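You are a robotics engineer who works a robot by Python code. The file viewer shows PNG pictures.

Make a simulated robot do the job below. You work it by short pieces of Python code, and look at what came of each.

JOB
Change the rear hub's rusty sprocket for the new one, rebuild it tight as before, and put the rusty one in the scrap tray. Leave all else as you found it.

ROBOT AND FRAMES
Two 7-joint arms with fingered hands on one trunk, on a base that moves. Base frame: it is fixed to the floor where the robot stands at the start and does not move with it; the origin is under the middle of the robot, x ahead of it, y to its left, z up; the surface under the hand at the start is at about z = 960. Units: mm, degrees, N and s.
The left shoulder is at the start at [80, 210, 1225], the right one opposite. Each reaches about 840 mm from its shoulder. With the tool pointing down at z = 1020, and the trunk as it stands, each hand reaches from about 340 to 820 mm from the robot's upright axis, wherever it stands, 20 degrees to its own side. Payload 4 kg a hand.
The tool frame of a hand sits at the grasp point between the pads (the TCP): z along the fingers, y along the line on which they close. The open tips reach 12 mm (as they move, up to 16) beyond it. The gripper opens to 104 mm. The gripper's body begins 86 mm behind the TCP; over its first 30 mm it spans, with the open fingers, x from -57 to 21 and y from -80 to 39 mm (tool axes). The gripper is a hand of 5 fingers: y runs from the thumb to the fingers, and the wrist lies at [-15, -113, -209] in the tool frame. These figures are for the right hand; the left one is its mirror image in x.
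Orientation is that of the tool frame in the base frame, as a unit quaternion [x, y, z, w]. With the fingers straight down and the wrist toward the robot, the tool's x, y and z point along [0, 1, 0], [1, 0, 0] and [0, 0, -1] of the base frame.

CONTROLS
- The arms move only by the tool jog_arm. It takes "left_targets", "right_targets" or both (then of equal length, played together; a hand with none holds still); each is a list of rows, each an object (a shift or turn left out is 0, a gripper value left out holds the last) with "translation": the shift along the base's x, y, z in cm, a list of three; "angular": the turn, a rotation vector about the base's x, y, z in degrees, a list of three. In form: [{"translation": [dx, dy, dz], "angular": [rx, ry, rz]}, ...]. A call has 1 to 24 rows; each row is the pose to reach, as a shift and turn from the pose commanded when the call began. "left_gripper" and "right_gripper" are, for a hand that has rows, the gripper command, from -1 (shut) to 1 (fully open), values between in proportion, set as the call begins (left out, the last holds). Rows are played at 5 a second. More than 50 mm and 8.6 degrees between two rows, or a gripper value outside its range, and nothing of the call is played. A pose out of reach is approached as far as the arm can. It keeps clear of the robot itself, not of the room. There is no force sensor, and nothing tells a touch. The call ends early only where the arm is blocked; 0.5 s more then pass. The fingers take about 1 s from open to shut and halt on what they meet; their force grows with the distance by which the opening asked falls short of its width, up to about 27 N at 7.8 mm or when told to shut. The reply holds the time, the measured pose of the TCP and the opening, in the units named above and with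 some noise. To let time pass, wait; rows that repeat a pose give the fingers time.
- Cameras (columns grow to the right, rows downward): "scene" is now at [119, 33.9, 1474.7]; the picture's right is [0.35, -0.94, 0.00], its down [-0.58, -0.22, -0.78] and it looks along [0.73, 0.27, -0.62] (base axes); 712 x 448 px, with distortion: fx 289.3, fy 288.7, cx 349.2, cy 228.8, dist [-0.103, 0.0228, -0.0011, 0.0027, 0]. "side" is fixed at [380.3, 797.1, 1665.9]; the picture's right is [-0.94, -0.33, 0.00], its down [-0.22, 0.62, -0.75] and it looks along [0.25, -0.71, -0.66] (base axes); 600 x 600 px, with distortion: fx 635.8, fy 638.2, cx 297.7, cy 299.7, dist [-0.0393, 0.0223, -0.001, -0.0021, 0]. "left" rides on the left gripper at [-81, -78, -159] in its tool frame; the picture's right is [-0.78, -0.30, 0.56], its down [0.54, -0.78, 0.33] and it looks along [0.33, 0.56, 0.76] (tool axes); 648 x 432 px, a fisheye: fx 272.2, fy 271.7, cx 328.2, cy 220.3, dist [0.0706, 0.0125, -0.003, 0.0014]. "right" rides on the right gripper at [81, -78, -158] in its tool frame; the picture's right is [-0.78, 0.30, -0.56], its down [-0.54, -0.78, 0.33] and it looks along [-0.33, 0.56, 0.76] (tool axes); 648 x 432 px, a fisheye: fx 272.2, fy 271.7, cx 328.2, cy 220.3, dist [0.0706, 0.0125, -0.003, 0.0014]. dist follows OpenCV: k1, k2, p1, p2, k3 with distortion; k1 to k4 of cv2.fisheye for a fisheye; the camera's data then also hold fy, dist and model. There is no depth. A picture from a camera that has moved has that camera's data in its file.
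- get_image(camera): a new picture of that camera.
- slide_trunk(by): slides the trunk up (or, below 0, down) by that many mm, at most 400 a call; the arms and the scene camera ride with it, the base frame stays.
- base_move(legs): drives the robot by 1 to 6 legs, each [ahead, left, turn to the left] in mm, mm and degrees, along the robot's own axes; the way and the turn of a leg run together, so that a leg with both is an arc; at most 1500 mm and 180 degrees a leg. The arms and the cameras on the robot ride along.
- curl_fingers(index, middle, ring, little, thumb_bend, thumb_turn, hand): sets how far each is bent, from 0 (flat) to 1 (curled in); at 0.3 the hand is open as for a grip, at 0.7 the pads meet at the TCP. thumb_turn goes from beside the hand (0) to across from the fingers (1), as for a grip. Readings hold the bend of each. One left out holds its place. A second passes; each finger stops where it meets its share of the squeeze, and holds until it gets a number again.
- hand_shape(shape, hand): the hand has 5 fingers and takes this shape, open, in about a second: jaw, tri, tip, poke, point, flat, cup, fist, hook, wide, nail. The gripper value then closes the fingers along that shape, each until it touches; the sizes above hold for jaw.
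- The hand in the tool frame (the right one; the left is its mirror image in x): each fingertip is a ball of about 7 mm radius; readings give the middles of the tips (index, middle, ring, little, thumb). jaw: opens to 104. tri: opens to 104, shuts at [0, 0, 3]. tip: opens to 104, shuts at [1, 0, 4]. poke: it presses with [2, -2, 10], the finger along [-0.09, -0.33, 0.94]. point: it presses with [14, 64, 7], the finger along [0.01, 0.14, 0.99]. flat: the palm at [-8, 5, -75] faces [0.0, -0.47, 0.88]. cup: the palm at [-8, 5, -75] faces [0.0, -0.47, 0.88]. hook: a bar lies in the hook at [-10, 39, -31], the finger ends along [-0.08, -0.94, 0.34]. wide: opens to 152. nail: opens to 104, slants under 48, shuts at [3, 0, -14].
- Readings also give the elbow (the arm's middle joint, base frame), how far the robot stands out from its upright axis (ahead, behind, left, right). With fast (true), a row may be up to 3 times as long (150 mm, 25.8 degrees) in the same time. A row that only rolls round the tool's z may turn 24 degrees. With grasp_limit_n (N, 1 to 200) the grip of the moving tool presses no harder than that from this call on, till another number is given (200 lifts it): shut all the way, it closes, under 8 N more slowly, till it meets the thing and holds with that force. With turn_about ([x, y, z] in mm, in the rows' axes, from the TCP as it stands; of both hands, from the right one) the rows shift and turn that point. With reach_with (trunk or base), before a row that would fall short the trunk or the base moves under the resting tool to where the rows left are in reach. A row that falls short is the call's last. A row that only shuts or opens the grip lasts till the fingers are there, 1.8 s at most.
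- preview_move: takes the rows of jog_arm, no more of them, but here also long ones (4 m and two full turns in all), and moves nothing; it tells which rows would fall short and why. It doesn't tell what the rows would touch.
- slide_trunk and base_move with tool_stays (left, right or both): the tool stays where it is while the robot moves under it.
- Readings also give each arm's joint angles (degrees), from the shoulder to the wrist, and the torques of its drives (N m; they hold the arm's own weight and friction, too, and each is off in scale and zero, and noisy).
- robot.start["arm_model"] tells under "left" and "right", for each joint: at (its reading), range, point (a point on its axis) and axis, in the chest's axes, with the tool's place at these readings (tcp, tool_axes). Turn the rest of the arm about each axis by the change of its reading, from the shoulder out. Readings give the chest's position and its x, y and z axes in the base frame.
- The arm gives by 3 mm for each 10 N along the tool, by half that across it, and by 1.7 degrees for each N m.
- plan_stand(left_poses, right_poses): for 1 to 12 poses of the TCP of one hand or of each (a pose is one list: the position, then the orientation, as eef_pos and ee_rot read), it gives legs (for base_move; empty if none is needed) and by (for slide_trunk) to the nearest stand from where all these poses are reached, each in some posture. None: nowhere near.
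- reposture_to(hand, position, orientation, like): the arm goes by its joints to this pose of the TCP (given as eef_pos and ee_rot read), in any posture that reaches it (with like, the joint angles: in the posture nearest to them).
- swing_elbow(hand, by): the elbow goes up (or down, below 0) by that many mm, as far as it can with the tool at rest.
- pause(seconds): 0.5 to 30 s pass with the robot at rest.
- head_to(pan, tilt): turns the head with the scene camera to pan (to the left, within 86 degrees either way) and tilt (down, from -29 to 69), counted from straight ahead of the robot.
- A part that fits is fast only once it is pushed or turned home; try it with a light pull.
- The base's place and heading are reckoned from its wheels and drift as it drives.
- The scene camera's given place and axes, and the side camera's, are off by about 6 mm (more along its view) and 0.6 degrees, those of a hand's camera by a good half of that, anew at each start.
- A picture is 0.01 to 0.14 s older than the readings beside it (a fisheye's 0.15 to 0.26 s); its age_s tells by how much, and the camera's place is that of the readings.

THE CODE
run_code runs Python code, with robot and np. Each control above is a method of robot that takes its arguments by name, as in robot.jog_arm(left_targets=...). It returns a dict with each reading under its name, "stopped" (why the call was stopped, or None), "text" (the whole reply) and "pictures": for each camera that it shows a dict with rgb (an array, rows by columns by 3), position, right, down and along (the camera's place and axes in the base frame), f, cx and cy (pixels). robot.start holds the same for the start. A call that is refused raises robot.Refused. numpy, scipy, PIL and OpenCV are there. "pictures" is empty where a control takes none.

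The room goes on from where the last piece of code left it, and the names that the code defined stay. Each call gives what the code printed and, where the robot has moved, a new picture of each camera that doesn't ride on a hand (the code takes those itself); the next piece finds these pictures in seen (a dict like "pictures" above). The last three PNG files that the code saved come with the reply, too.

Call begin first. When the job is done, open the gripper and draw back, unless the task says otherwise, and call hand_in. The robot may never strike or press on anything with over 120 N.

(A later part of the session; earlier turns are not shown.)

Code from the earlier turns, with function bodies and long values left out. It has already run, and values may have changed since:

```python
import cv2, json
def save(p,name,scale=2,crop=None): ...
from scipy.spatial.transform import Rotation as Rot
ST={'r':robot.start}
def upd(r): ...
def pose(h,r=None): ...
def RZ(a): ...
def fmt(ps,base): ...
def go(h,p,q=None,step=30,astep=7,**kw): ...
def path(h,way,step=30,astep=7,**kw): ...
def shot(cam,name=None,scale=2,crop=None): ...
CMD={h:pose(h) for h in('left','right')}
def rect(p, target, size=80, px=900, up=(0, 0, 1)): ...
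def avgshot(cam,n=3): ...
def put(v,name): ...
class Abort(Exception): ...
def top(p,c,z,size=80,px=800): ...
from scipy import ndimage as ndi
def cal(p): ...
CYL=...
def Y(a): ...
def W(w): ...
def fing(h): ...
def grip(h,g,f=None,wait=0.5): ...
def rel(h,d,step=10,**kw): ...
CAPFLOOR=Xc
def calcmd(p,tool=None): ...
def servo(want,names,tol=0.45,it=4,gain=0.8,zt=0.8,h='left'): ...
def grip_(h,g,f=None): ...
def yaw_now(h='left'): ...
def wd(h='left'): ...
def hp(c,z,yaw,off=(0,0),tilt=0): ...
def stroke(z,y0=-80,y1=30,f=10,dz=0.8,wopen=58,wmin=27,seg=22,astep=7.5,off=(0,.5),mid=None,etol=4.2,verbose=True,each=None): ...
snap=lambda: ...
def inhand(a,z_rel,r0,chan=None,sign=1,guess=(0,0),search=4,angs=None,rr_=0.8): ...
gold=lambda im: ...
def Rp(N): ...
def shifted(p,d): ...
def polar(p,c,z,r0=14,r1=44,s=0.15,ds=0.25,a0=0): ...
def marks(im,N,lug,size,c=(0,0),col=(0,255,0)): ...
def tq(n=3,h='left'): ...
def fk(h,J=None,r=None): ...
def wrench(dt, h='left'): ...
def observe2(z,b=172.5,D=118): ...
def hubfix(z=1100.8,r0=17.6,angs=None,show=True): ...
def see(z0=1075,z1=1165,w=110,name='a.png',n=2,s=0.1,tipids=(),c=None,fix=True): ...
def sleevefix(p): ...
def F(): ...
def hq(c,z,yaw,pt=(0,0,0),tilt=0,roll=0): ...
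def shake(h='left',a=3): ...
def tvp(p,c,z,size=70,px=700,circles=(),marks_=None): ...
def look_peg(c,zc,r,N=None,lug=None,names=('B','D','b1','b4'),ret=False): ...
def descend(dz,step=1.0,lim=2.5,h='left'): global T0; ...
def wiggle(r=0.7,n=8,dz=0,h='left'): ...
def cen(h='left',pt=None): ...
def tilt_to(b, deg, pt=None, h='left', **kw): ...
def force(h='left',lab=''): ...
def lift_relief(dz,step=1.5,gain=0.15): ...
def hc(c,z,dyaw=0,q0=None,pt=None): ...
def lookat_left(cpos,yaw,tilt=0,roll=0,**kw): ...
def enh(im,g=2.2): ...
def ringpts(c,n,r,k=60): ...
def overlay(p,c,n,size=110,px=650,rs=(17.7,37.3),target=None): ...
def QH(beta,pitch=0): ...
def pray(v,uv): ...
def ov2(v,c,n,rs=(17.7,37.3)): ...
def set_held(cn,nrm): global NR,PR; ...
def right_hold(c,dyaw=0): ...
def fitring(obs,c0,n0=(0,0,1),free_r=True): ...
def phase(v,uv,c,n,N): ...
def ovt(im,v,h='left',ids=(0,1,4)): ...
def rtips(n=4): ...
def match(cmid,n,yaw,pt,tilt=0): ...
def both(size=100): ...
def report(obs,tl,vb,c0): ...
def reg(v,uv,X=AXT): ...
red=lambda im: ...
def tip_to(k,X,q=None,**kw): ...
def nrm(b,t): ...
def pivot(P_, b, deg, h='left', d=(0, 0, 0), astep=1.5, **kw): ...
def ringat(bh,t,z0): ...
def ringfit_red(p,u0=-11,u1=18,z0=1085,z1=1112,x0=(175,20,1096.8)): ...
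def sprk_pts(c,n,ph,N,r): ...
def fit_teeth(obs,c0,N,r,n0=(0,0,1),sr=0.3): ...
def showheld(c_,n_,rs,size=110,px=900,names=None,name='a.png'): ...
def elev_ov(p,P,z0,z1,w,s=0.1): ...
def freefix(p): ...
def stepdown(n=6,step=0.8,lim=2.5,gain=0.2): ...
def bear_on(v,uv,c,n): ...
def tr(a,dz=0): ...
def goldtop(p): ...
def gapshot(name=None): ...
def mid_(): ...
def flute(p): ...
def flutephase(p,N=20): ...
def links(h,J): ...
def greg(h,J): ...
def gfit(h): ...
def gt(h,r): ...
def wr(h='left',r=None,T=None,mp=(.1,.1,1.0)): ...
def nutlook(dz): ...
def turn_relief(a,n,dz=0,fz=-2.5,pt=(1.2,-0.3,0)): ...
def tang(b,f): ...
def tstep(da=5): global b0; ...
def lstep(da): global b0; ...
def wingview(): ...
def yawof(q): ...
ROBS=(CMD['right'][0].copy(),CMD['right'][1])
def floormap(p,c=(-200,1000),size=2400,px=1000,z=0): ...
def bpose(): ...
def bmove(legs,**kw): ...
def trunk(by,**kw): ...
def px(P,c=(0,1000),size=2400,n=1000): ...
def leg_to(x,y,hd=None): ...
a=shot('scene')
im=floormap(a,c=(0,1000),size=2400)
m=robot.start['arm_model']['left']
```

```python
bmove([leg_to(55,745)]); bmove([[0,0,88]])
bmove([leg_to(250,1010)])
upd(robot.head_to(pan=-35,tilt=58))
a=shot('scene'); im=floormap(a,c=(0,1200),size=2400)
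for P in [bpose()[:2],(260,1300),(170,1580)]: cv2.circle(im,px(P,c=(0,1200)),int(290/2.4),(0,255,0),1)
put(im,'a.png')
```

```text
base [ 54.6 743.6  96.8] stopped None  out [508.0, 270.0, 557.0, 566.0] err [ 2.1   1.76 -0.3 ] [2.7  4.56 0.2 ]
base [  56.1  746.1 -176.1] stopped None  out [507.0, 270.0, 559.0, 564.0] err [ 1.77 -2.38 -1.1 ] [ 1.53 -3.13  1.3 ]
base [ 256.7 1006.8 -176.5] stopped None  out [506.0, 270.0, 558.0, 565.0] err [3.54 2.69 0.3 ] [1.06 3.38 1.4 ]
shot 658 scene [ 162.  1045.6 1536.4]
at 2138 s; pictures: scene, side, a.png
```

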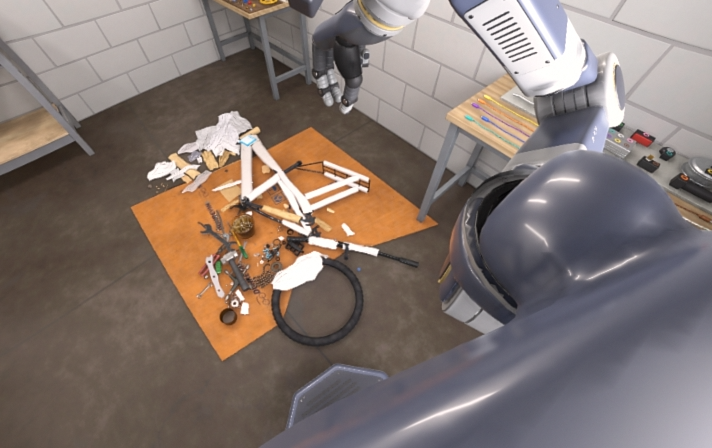

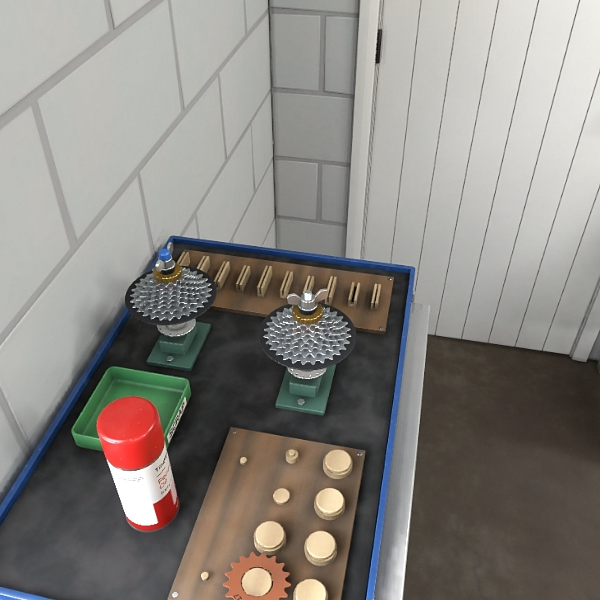

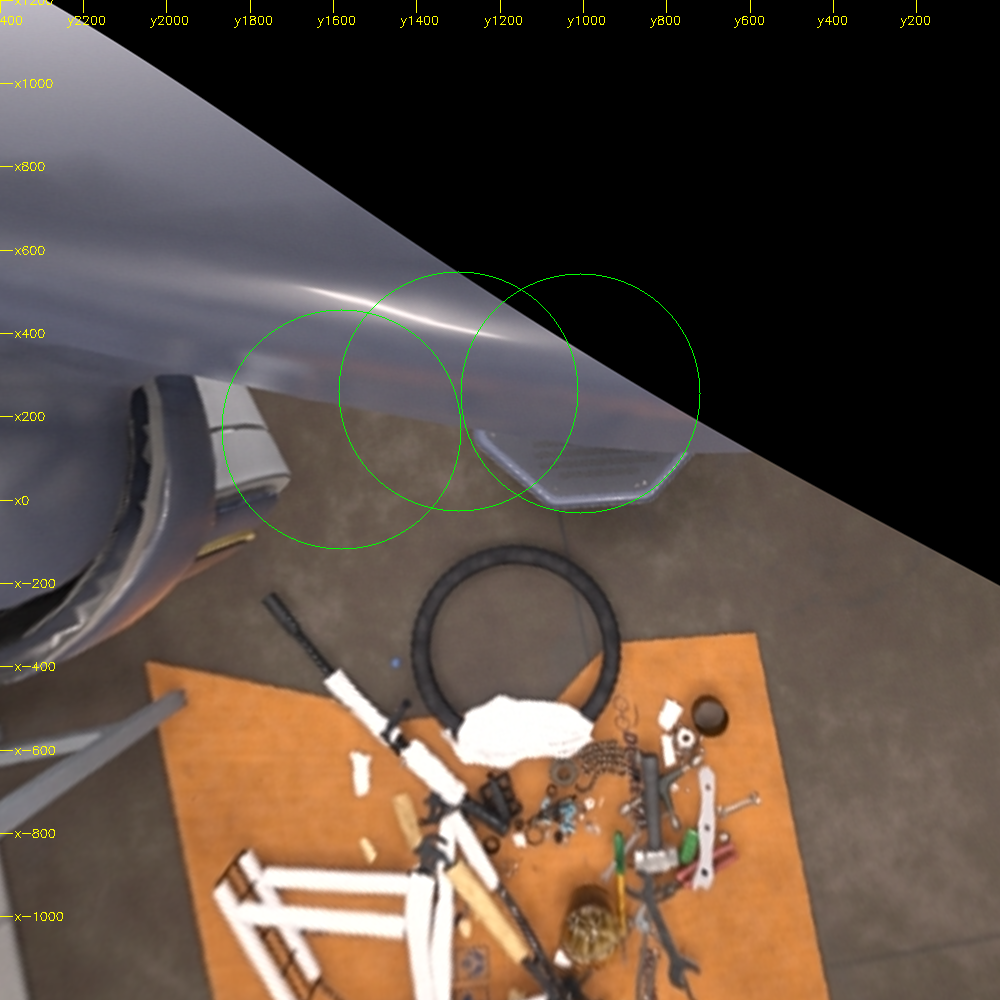

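```python
CYL0=dict(CYL)
def rob(p,q=None):
    b=bpose(); R=RZ(b[2]); return np.r_[b[:2],0]+R.apply(p),(R*q if q is not None else None)
qf=RZ(10)*RZ(-32)*ROBS[1]
print(qf.as_matrix())
way=[rob([560,-170,1290],Rot.from_rotvec((qf*Y(0).inv()).as_rotvec()*0.5)*Y(0)),rob([640,-130,1250],qf)]
print(robot.preview_move(right_targets=fmt(way,CMD['right']))['text'])
path('right',way); print(ST['r']['stands out'],ST['r']['right_elbow'])
print(robot.plan_stand(left_poses=[[-392,1452,12]+Y(183).as_quat().tolist(),[-392,1452,150]+Y(183).as_quat().tolist()])['text'])
```

```text
[[-0.17  0.49  0.85]
 [ 0.98  0.09  0.15]
 [ 0.    0.87 -0.5 ]]
every row is in reach
right fingertips at the last pose, as now bent (base frame): [[-399.0, 1087.0, 1261.0], [-403.0, 1104.0, 1261.0], [-347.0, 1135.0, 1272.0], [-343.0, 1147.0, 1275.0], [-385.0, 1100.0, 1237.0]]
right t 2141.8 pos [-389.9 1097.6 1250.9] err [0.14 0.11 0.9 ] aerr [0.32 0.22 0.09] w 15.6 J [47.3, 57.5, -76.8, 105.4, -17.4, -39.6, 68.2] stopped None
[664.0, 270.0, 560.0, 483.0] [-3.4, 1400.7, 1150.4]
legs: [[150.0, -525.0, 0.0], [0.0, 0.0, -30.0]]
by: -600.0
at 2142 s; pictures: scene, side
```

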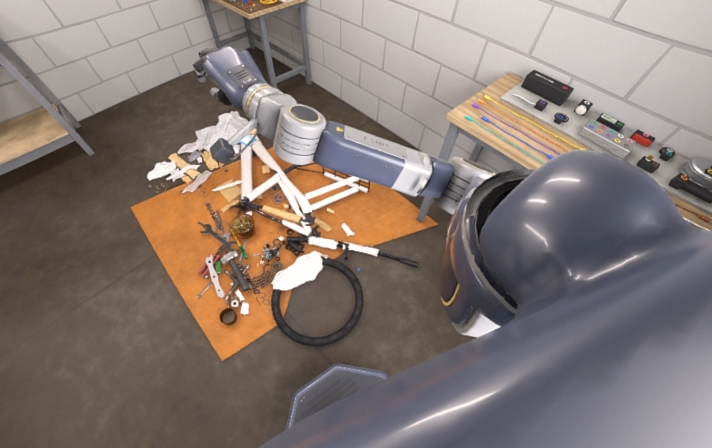

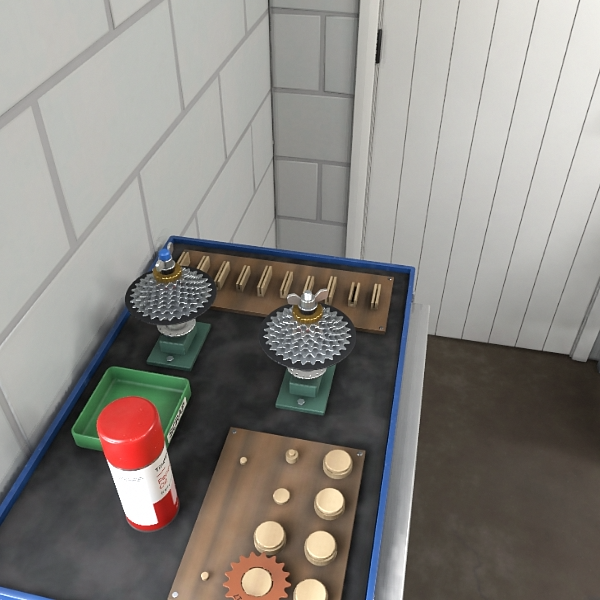

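```python
r=upd(robot.swing_elbow(hand='right',by=-90)); print(r['stands out'],r['right_elbow'],r['stopped'],r['right_joint angles'])
bmove([leg_to(250,1300)]); bmove([leg_to(130,1550)])
upd(robot.head_to(pan=0,tilt=62))
a=shot('scene'); im=floormap(a,c=(-100,1500),size=1600)
cv2.circle(im,px(bpose(),c=(-100,1500),size=1600),int(290/1.6),(0,255,0),1)
put(im,'a.png')
```

```text
[664.0, 270.0, 560.0, 369.0] [25.7, 1302.8, 1062.0] None [30.6, 35.3, -45.3, 105.4, -3.1, -34.9, 26.4]
base [ 249.1 1297.5 -176.8] stopped None  out [664.0, 270.0, 558.0, 371.0] err [ 3.08 -1.39 -1.3 ] [-0.94 -3.37  1.6 ]
base [ 130.3 1546.9 -176.2] stopped None  out [664.0, 270.0, 559.0, 370.0] err [ 0.79 -2.74 -1.4 ] [-0.49 -3.7   1.  ]
shot 659 scene [  29.7 1538.  1531.8]
at 2150 s; pictures: scene, side, a.png
```

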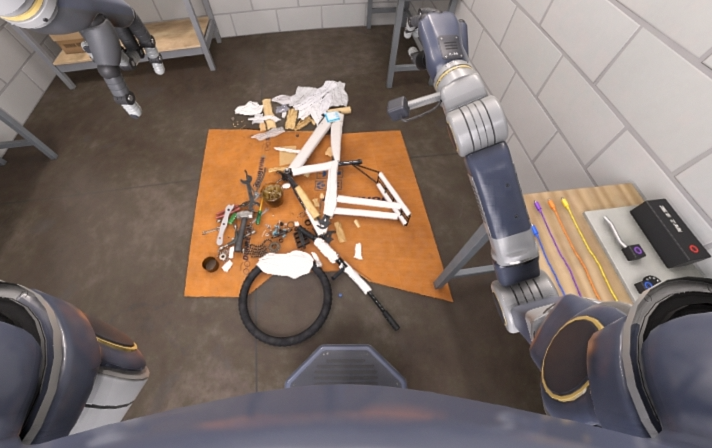

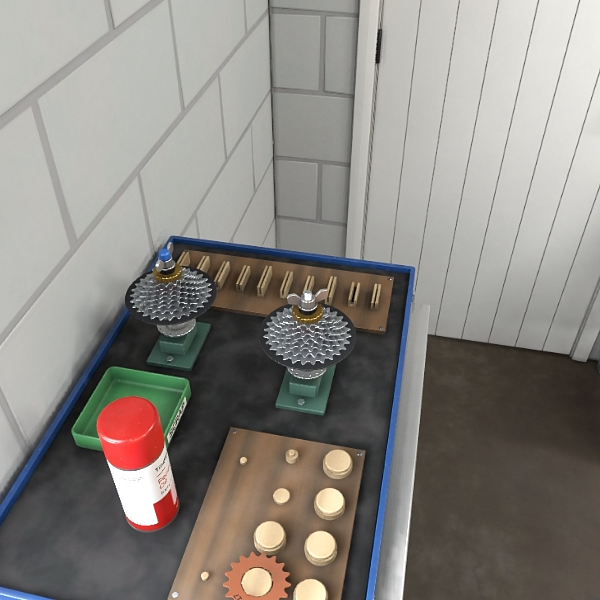

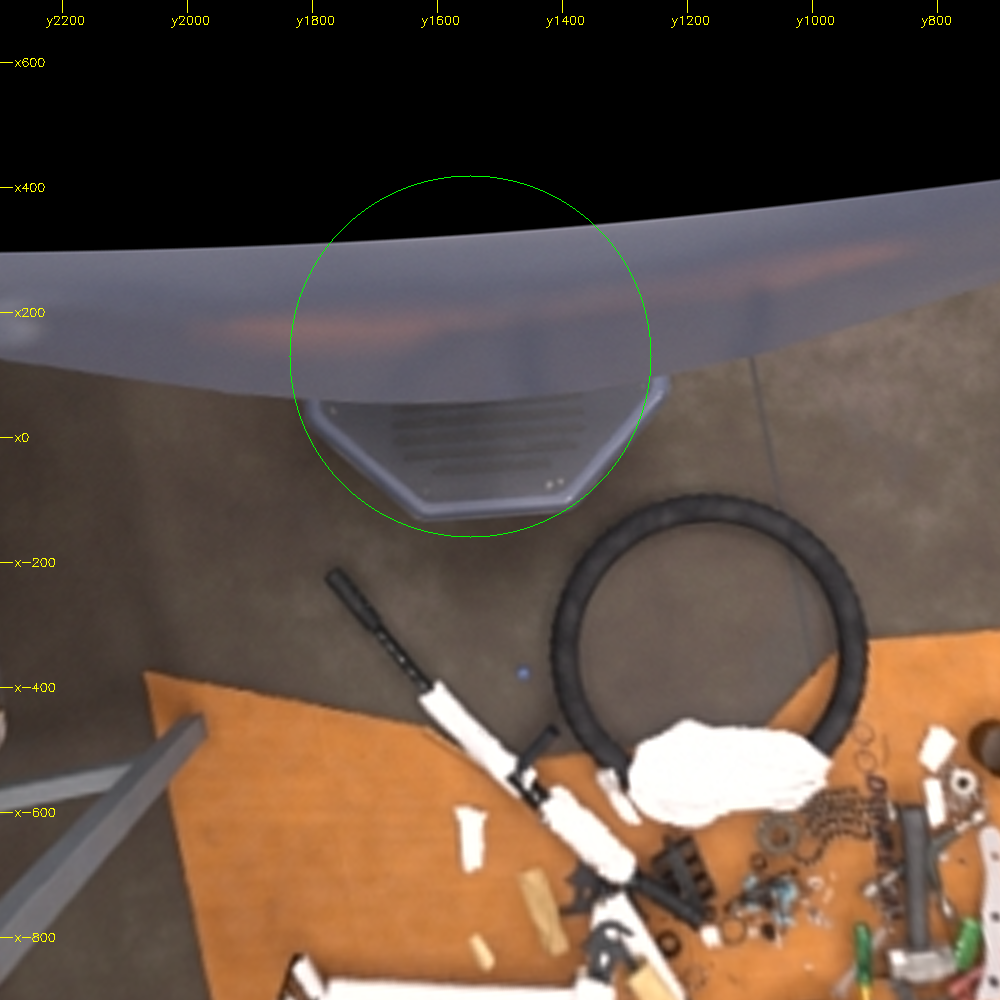

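```python
CYL.clear(); CYL.update({'dummy':(5000,5000,1,0)})
trunk(-330); upd(robot.head_to(pan=-45,tilt=45)); a=shot('scene','a.png',1.5); print(ST['r']['right_elbow'])
```

```text
trunk [-360.0, 480.0] None  err [ 1.39 -2.44  0.1 ] [-0.09 -4.7   1.2 ]
shot 660 scene [  33.1 1598.8 1224.4]
[-101.6, 1834.4, 733.2]
at 2156 s; pictures: scene, side, a.png
```

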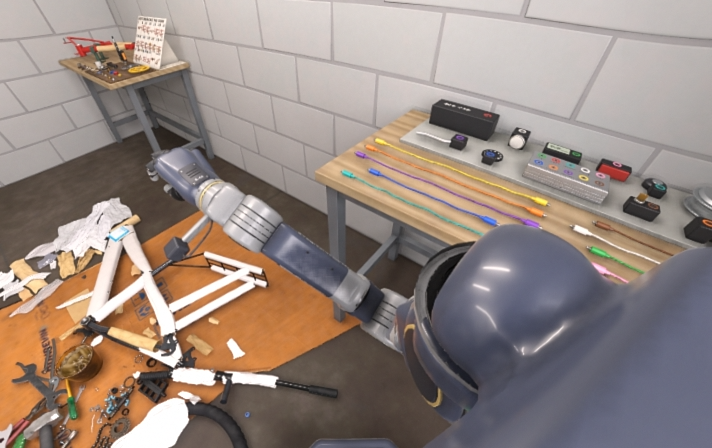

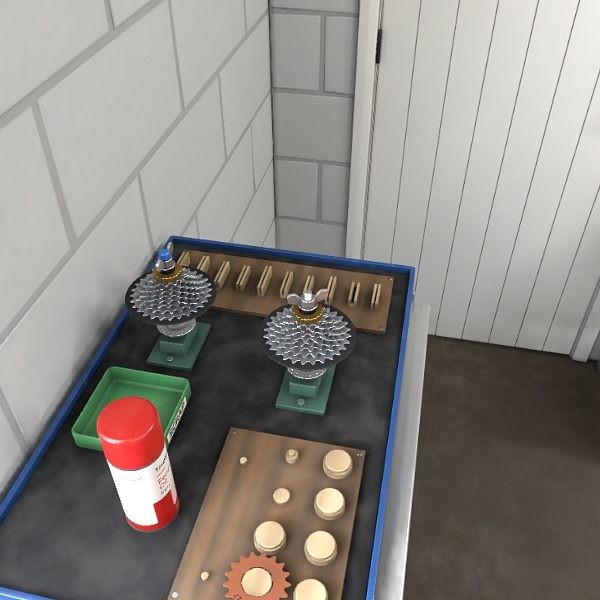

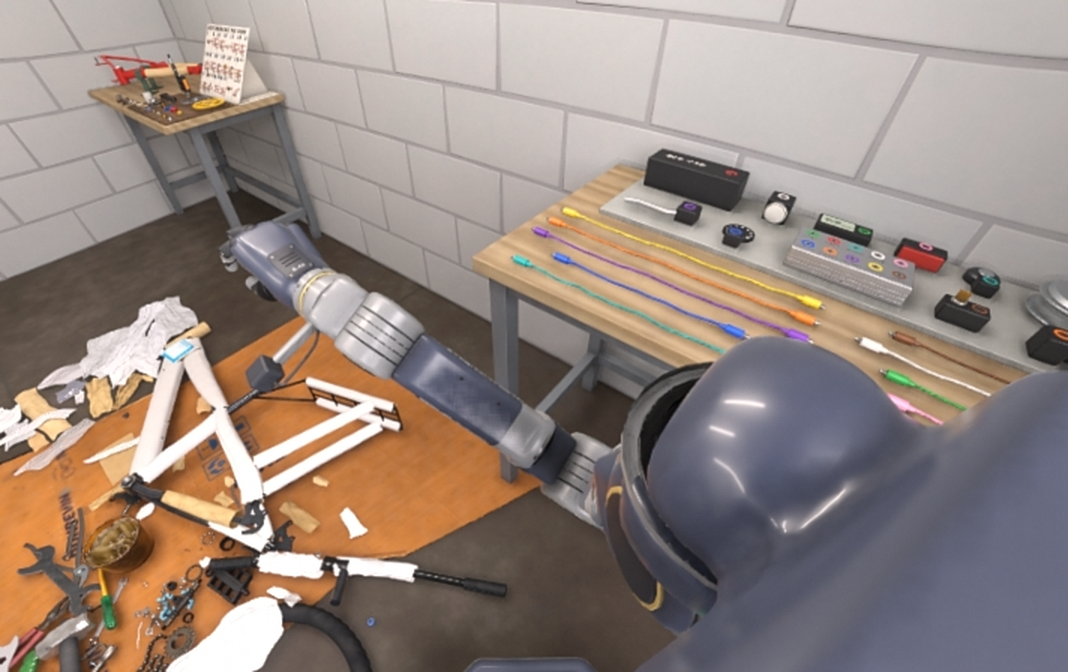

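```python
upd(robot.head_to(pan=5,tilt=65)); trunk(-340)
upd(robot.hand_shape(shape='tri',hand='left')); grip('left',W(40))
# resync the bookkeeping with the measured pose
for h in ('left','right'):
    ps=[pose(h,upd(robot.pause(seconds=0.5))) for i in range(3)]
    CMD[h]=(np.mean([p[0] for p in ps],0),Rot.concatenate([p[1] for p in ps]).mean())
CAP=np.array([-377,1463,7.])
way=[(np.array([-340,1330,420.]),Y(183)),(np.r_[CAP[:2],260],Y(183))]
print(robot.preview_move(left_targets=fmt(way+[(np.r_[CAP[:2],10],Y(183))],CMD['left']))['text'])
path('left',way); upd(robot.pause(seconds=0.5))
a=avgshot('left',2); save(a,'a.png',2); put(floormap(cal(a),c=CAP[:2],size=400,px=800),'b.png')
```

```text
trunk [-20.0, 820.0] None  err [ 1.89 -3.24 -0.5 ] [ 0.41 -4.6   1.8 ]
w 40.8 tips [[-7.8, 26.9, 4.5], [8.6, 27.3, 3.5], [25.5, -6.9, -54.4], [36.9, -8.3, -62.5], [0.0, -28.0, 3.1]] bend [0.54, 0.55, 0.95, 0.96, 0.54, 1.0] tq [0.04, 15.54, 6.12, -1.57, -0.59, 0.83, 0.01]
every row is in reach
left fingertips at the last pose, as now bent (base frame): [[-404.0, 1470.0, 6.0], [-403.0, 1453.0, 6.0], [-369.0, 1439.0, 65.0], [-367.0, 1428.0, 72.0], [-349.0, 1465.0, 7.0]]
left t 2172.5 pos [-375.9 1463.1  260.9] err [1.1 0.1 0.9] aerr [ 0.09 -0.24 -0.  ] w 40.8 J [28.0, 58.2, -97.1, 91.7, 22.5, -71.8, 73.8] stopped None
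shot 661 left [-304.1 1549.1  420.3]
at 2173 s; pictures: scene, side, a.png, b.png
```

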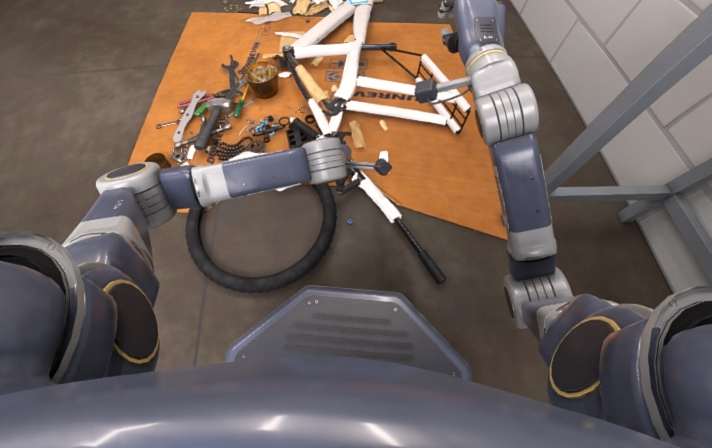

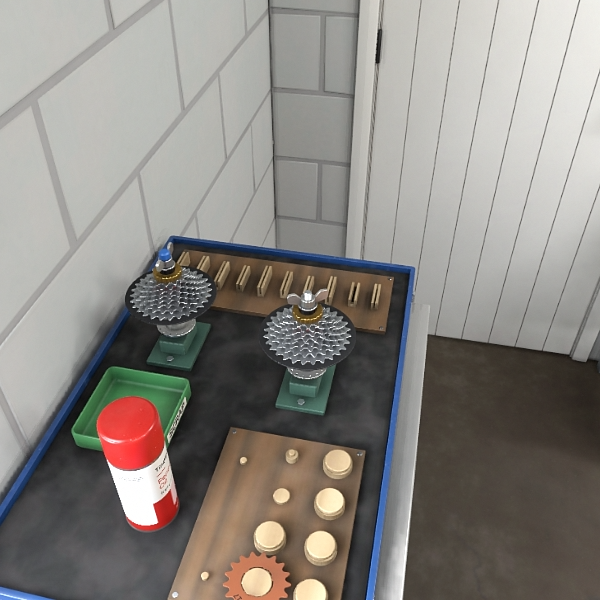

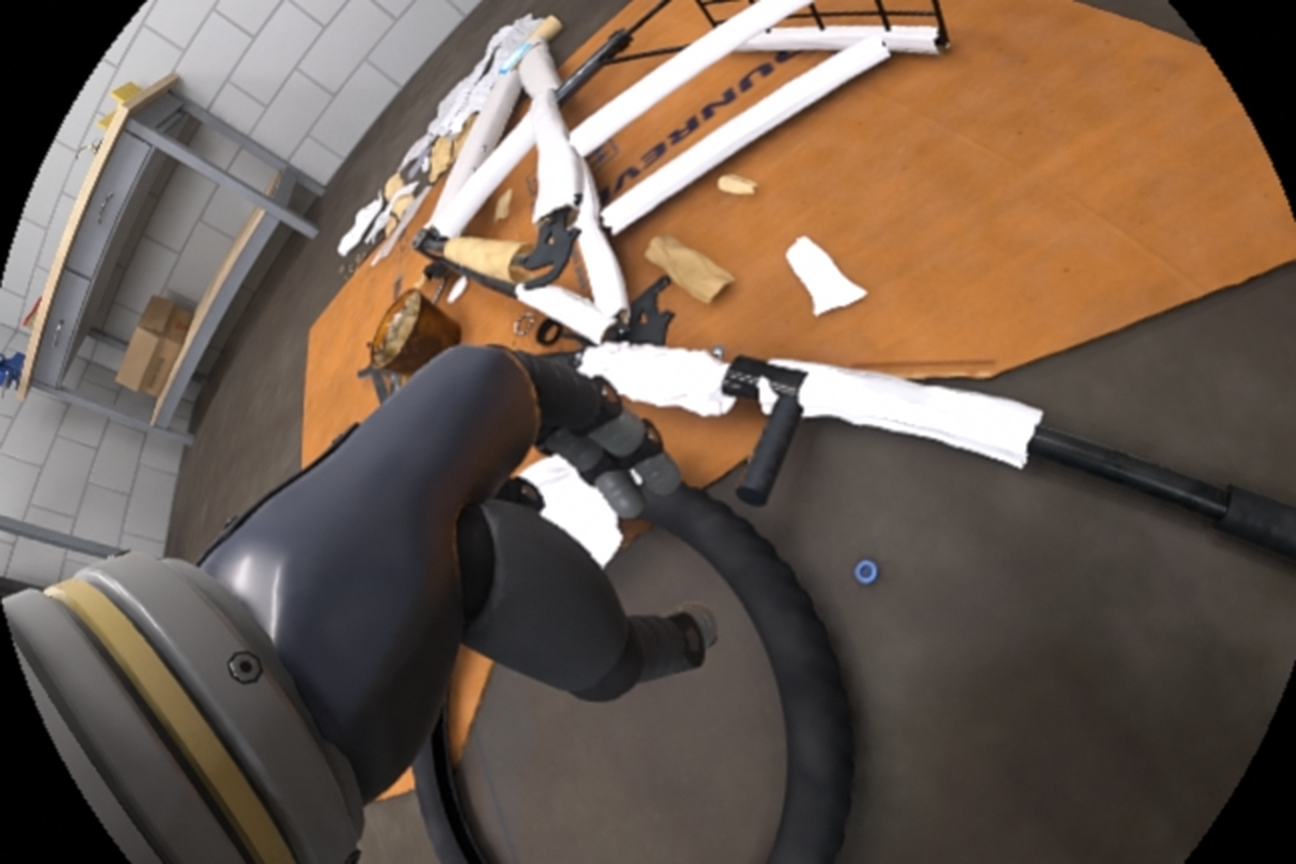

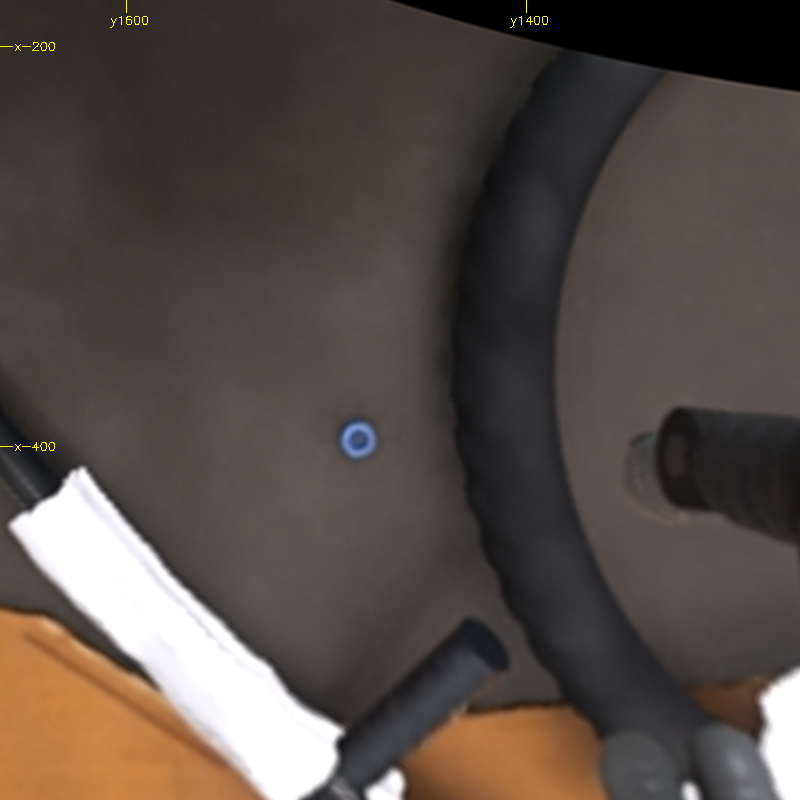

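```python
def bluefit(p,c,z,size=60,px=600):
    im=top(p,c,z,size,px).astype(float); m=(im[...,2]-0.5*(im[...,0]+im[...,1])); m=ndi.gaussian_filter(m,2); t=m>max(12,0.4*m.max())
    t=ndi.binary_fill_holes(t); lab,n=ndi.label(t); k=1+np.argmax(ndi.sum(t,lab,range(1,n+1))); t=lab==k; v,u=np.nonzero(t); s=size/px
    return np.array([c[0]-(v.mean()-(px-1)/2)*s,c[1]-(u.mean()-(px-1)/2)*s]),2*np.sqrt(t.sum()/np.pi)*s
obs=[]
c,d=bluefit(calcmd(a),[-394,1486],5.4); print(c,d); obs.append((a,c))
for zz in (120,55):
    go('left',np.r_[c,zz],Y(183),step=25); upd(robot.pause(seconds=0.5)); a=avgshot('left',3); c,d=bluefit(calcmd(a),c,5.4); print(c,d,bluefit(cal(a),c,5.4)); obs.append((a,c))
put(np.concatenate([tvp(calcmd(a),c,10.8,60,600,circles=(7.75,)),rect(calcmd(a),np.r_[c,6],140,600)['rgb']],1),'a.png')
```

```text
[-395.07 1484.26] 17.62548485914451
left t 2174.7 pos [-392.9 1482.9  120.2] err [ 2.17 -1.36  0.2 ] aerr [-0.07 -0.25 -0.  ] w 40.8 J [16.9, 46.5, -99.3, 64.3, 11.2, -52.5, 80.1] stopped None
shot 662 left [-320.3 1569.   279.1]
[-396.84 1484.69] 17.780835507736647 (array([-395.12, 1485.1 ]), np.float64(17.7406900390905))
left t 2176.2 pos [-394.9 1484.6   55.5] err [ 1.94 -0.09  0.5 ] aerr [-0.07 -0.25 -0.  ] w 40.8 J [7.5, 42.3, -96.8, 46.6, 7.6, -41.2, 84.9] stopped None
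shot 663 left [-324.7 1570.2  212.7]
[-394.87 1482.99] 17.872614161984185 (array([-395.85, 1483.58]), np.float64(17.755755226739122))
at 2177 s; pictures: scene, side, a.png
```

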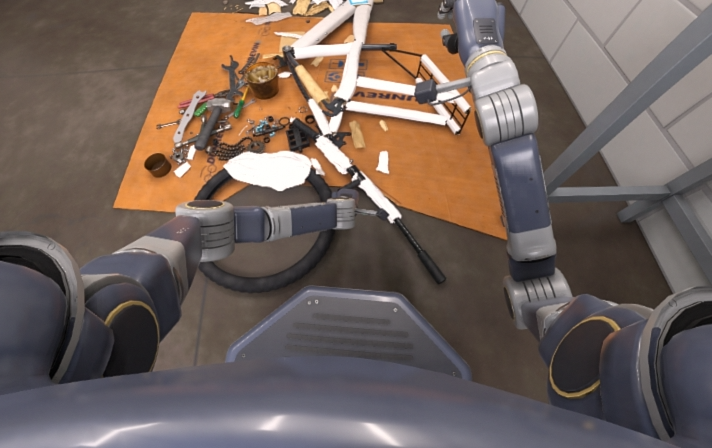

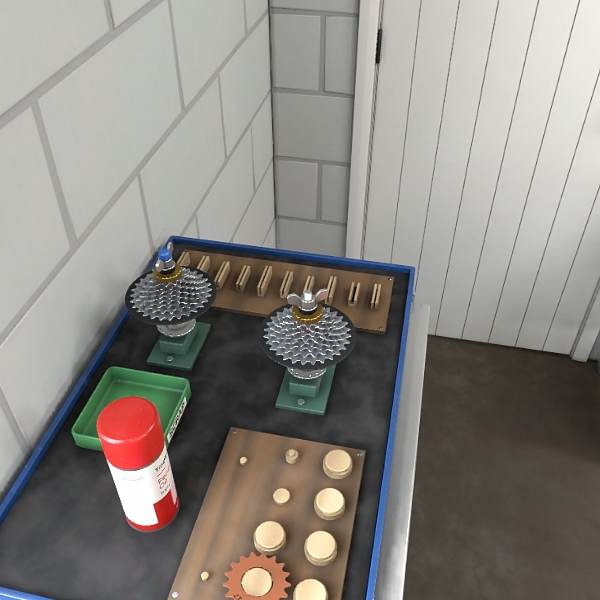

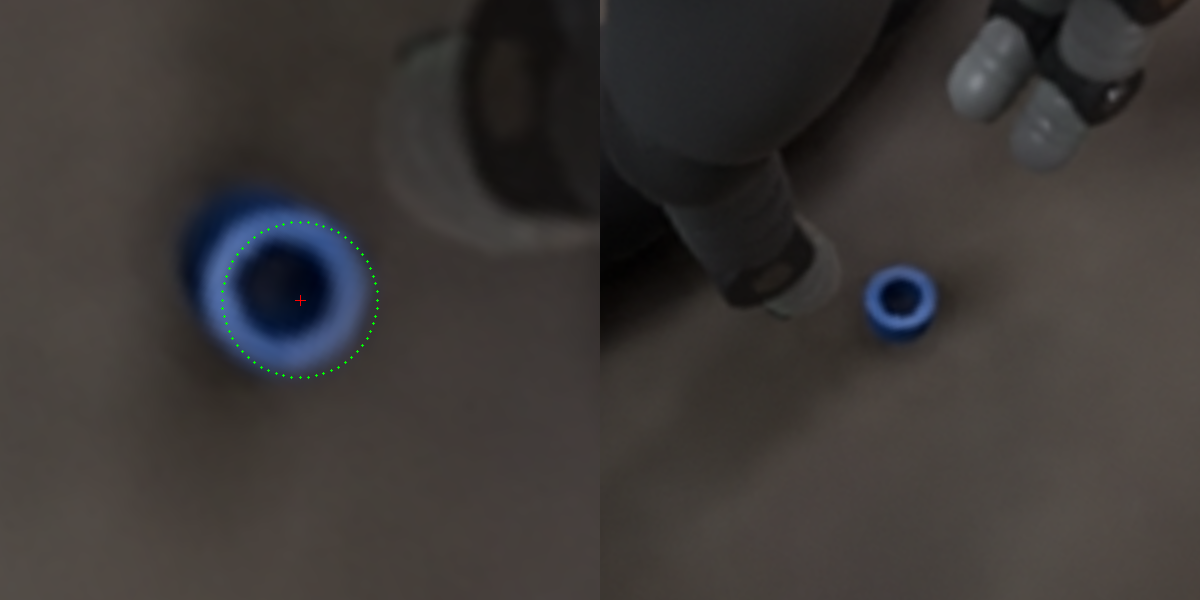

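```python
def rimfit(p,c,z,size=40,px=400):
    im=top(p,c,z,size,px).astype(float); m=ndi.gaussian_filter(im[...,1]+im[...,2]-im[...,0],2); b=im[...,2]-im[...,0]>15
    t=(m>0.5*(np.percentile(m[b],90)+np.percentile(m[b],15)))&b
    t=ndi.binary_fill_holes(ndi.binary_closing(t,iterations=4)); lab,n=ndi.label(t); k=1+np.argmax(ndi.sum(t,lab,range(1,n+1))); t=lab==k; v,u=np.nonzero(t); s=size/px
    return np.array([c[0]-(v.mean()-(px-1)/2)*s,c[1]-(u.mean()-(px-1)/2)*s]),2*np.sqrt(t.sum()/np.pi)*s
c,d=rimfit(calcmd(a),c,10.8); print(c,d)
grip_('left',W(32)); q=Y(183); PT=np.array([0,1.7,0.])
go('left',*hq(c,28,183,PT),step=6); upd(robot.pause(seconds=0.5)); a=avgshot('left',3); c,d=rimfit(calcmd(a),c,10.8); print(c,d)
go('left',*hq(c,22,183,PT),step=3,quiet=True); T0=tq(3)
hit=descend(11,1.0,lim=1.8); print(hit)
a=avgshot('left',3); print(rimfit(calcmd(a),c,10.8),cen())
put(np.concatenate([tvp(calcmd(a),cen()[:2],10.8,60,600,circles=(7.75,)),rect(calcmd(a),np.r_[c,6],100,600)['rgb']],1),'a.png')
```

```text
[-393.61 1484.72] 16.132270855148303
left t 2179.6 pos [-392.3 1483.4   28.4] err [-0.39 -1.41  0.4 ] aerr [ 0.09 -0.24 -0.  ] w 32.4 J [3.5, 40.8, -96.8, 39.8, 6.1, -36.8, 88.7] stopped None
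shot 664 left [-319.5 1568.3  187.1]
[-393.06 1486.51] 15.724197505504732
z 21.0 F [ 0.46 -0.2  -0.66] w 32.4
z 20.0 F [ 0.58 -0.18 -1.  ] w 32.4
z 19.0 F [-0.42 -0.15  0.36] w 32.4
z 18.0 F [-0.42  0.01  0.76] w 32.4
z 17.0 F [ 0.21 -0.06 -0.45] w 32.4
z 16.0 F [-0.09  0.09  0.32] w 32.4
z 15.0 F [ 0.22 -0.21 -0.33] w 32.4
z 14.0 F [ 0.69 -0.49 -1.11] w 32.4
z 13.0 F [ 1.64 -0.63 -2.87] w 32.4
True
shot 665 left [-318.2 1571.9  172.5]
(array([-394.14, 1483.79]), np.float64(15.823078843155727)) [-393.06 1486.51   13.  ]
at 2191 s; pictures: scene, side, a.png
```

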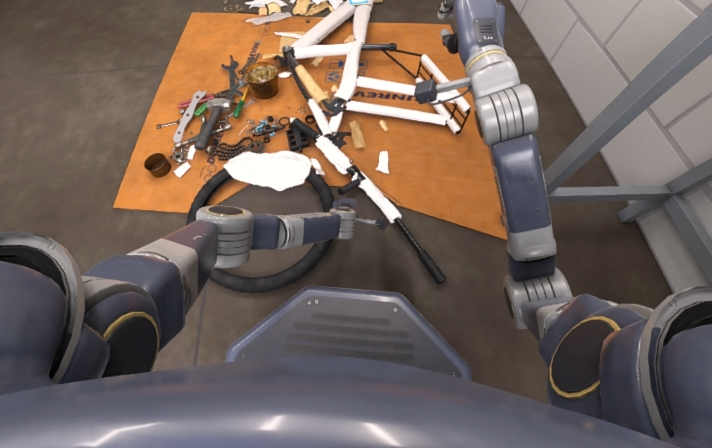

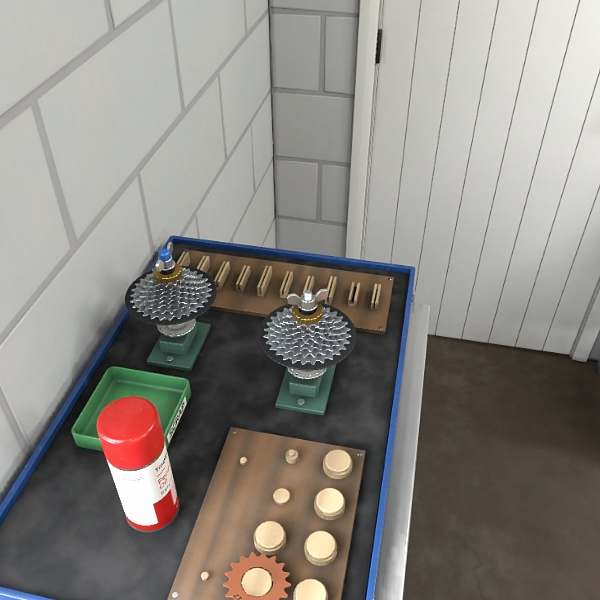

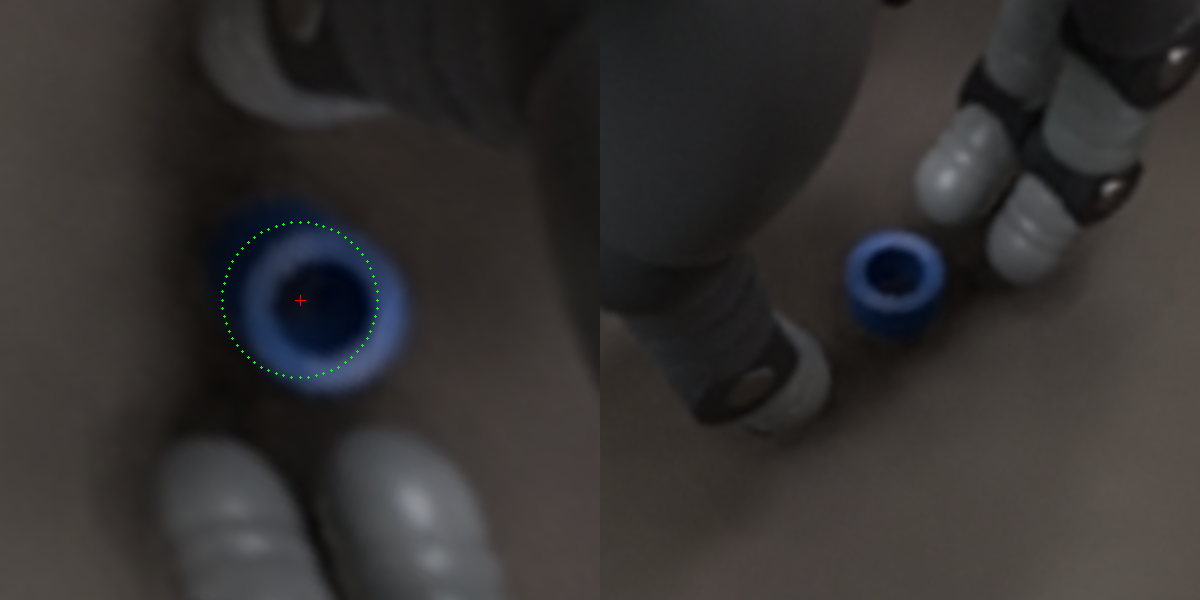

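```python
rel('left',[0,0,2],quiet=True); rel('left',[-0.6,-2.0,0],quiet=True); force()
hit=descend(3,0.75,lim=3.0); print(hit)
a=avgshot('left',3); print(rimfit(calcmd(a),c,11.5),cen())
```

```text
c [-393.66 1484.51   15.  ] F [ 0.59 -0.25 -1.25] w 32.4
z 14.2 F [ 0.15 -0.09 -0.23] w 32.4
z 13.5 F [ 0.38  0.15 -0.6 ] w 32.4
z 12.8 F [ 0.41 -0.21 -0.82] w 32.4
z 12.0 F [-0.87  0.2  -1.84] w 32.4
False
shot 666 left [-319.  1569.8  170.7]
(array([-393.15, 1485.08]), np.float64(15.835546354186532)) [-393.66 1484.51   12.  ]
at 2197 s; pictures: scene, side
```

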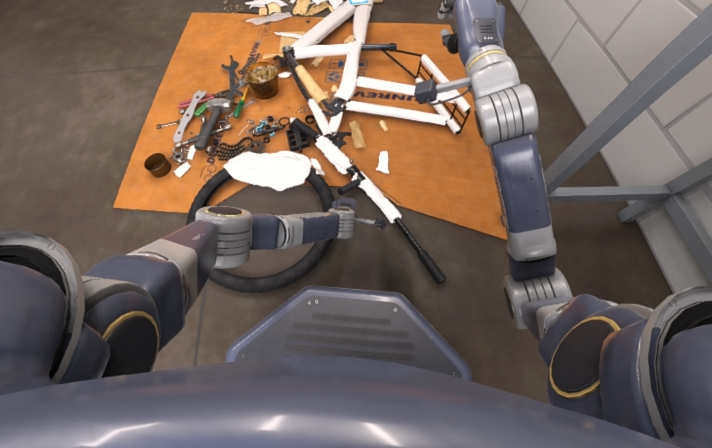

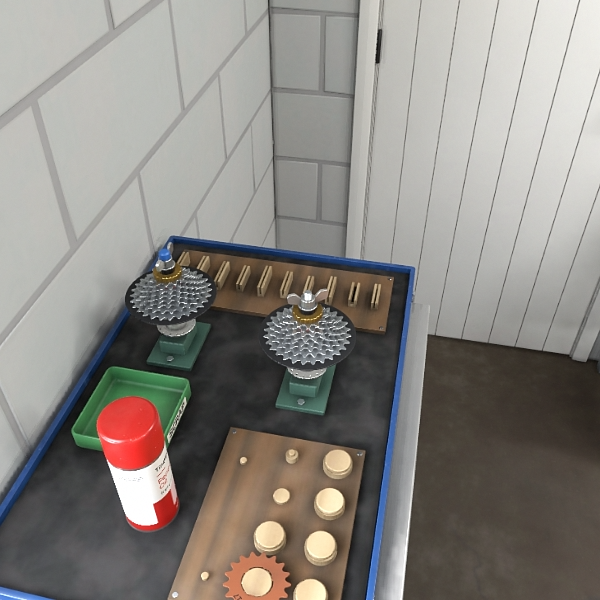

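```python
hit=descend(1.5,0.75,lim=3.0); print(hit)
if hit:
    rel('left',[0,0,1.0],quiet=True); force()
    grip('left',-1,4); force()
a=avgshot('left',3); print(rimfit(calcmd(a),c,10.8),cen())
put(np.concatenate([tvp(calcmd(a),cen()[:2],10.8,60,600,circles=(7.75,)),rect(calcmd(a),np.r_[c,6],70,600)['rgb']],1),'a.png')
```

```text
z 11.2 F [ 1.42 -0.04 -6.92] w 32.4
True
 c [-393.66 1484.51   12.25] F [ 2.37 -1.11 -5.53] w 31.5
w 7.6 tips [[-9.5, 10.6, 4.4], [8.8, 9.9, 4.0], [24.7, -6.9, -56.9], [35.9, -8.5, -62.9], [0.0, -13.5, 3.2]] bend [0.67, 0.68, 0.96, 0.97, 0.66, 1.0] tq [-0.13, 14.1, 2.11, 3.9, -0.22, 0.06, -0.06]
 c [-393.66 1484.51   12.25] F [-2.31  0.67 -1.31] w 7.5
shot 667 left [-319.2 1569.9  170.9]
(array([-391.5, 1480.2]), np.float64(6.72877390100027)) [-393.66 1484.51   12.25]
at 2201 s; pictures: scene, side, a.png
```

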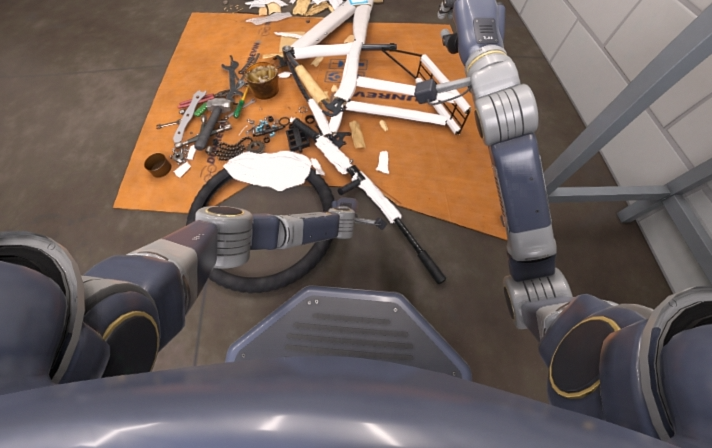

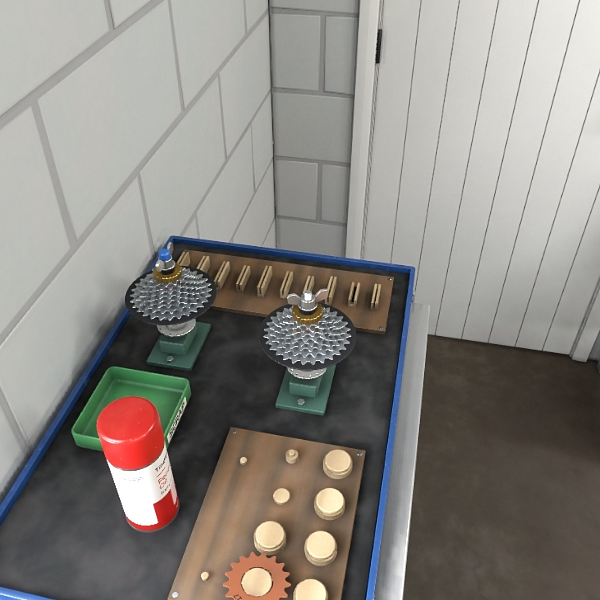

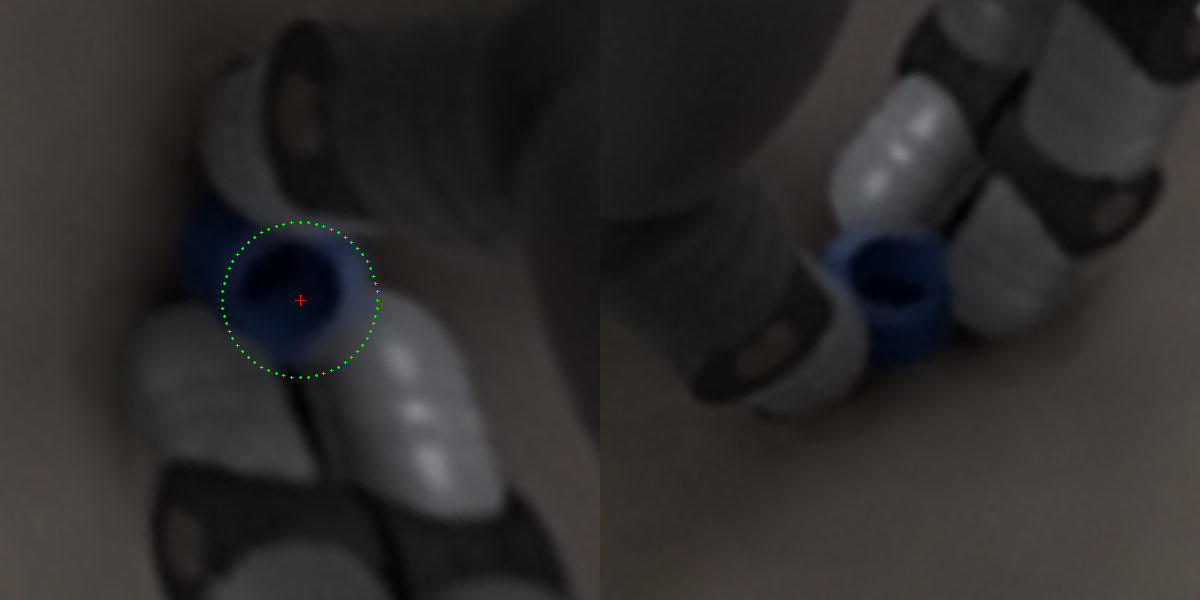

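```python
def capview(size=60,px=500,n=2,gain=1.6):
    a=avgshot('left',n); v=rect(calcmd(a),CMD['left'][0]+CMD['left'][1].apply([0,1,5]),size,px,up=-CMD['left'][1].apply([0,0,1])); return np.clip(v['rgb']*gain,0,255).astype(np.uint8)
ims=[capview()]
rel('left',[0,0,6],step=2,quiet=True); upd(robot.pause(seconds=0.5)); fing('left'); ims.append(capview())
rel('left',[0,0,24],step=6,quiet=True); upd(robot.pause(seconds=3)); fing('left'); ims.append(capview())
put(np.concatenate(ims,1),'a.png')
```

```text
shot 668 left [-319.2 1569.9  170.9]
w 6.7 tips [[-9.1, 10.0, 5.0], [8.7, 9.0, 4.4], [25.1, -5.7, -62.8], [36.2, -7.0, -67.7], [0.0, -13.5, 3.2]] bend [0.67, 0.68, 1.0, 1.0, 0.66, 1.0] tq [0.25, 17.43, 2.74, 4.23, -0.53, 0.1, 0.02]
shot 669 left [-319.  1570.3  177. ]
w 4.6 tips [[-9.1, 10.0, 5.0], [8.7, 9.0, 4.4], [25.1, -5.7, -62.8], [36.2, -7.0, -67.7], [-0.9, -13.2, 4.2]] bend [0.67, 0.68, 1.0, 1.0, 0.68, 1.0] tq [0.06, 16.65, 3.63, 5.01, -0.61, 0.15, 0.03]
shot 670 left [-318.6 1570.1  201.6]
at 2207 s; pictures: scene, side, a.png
```

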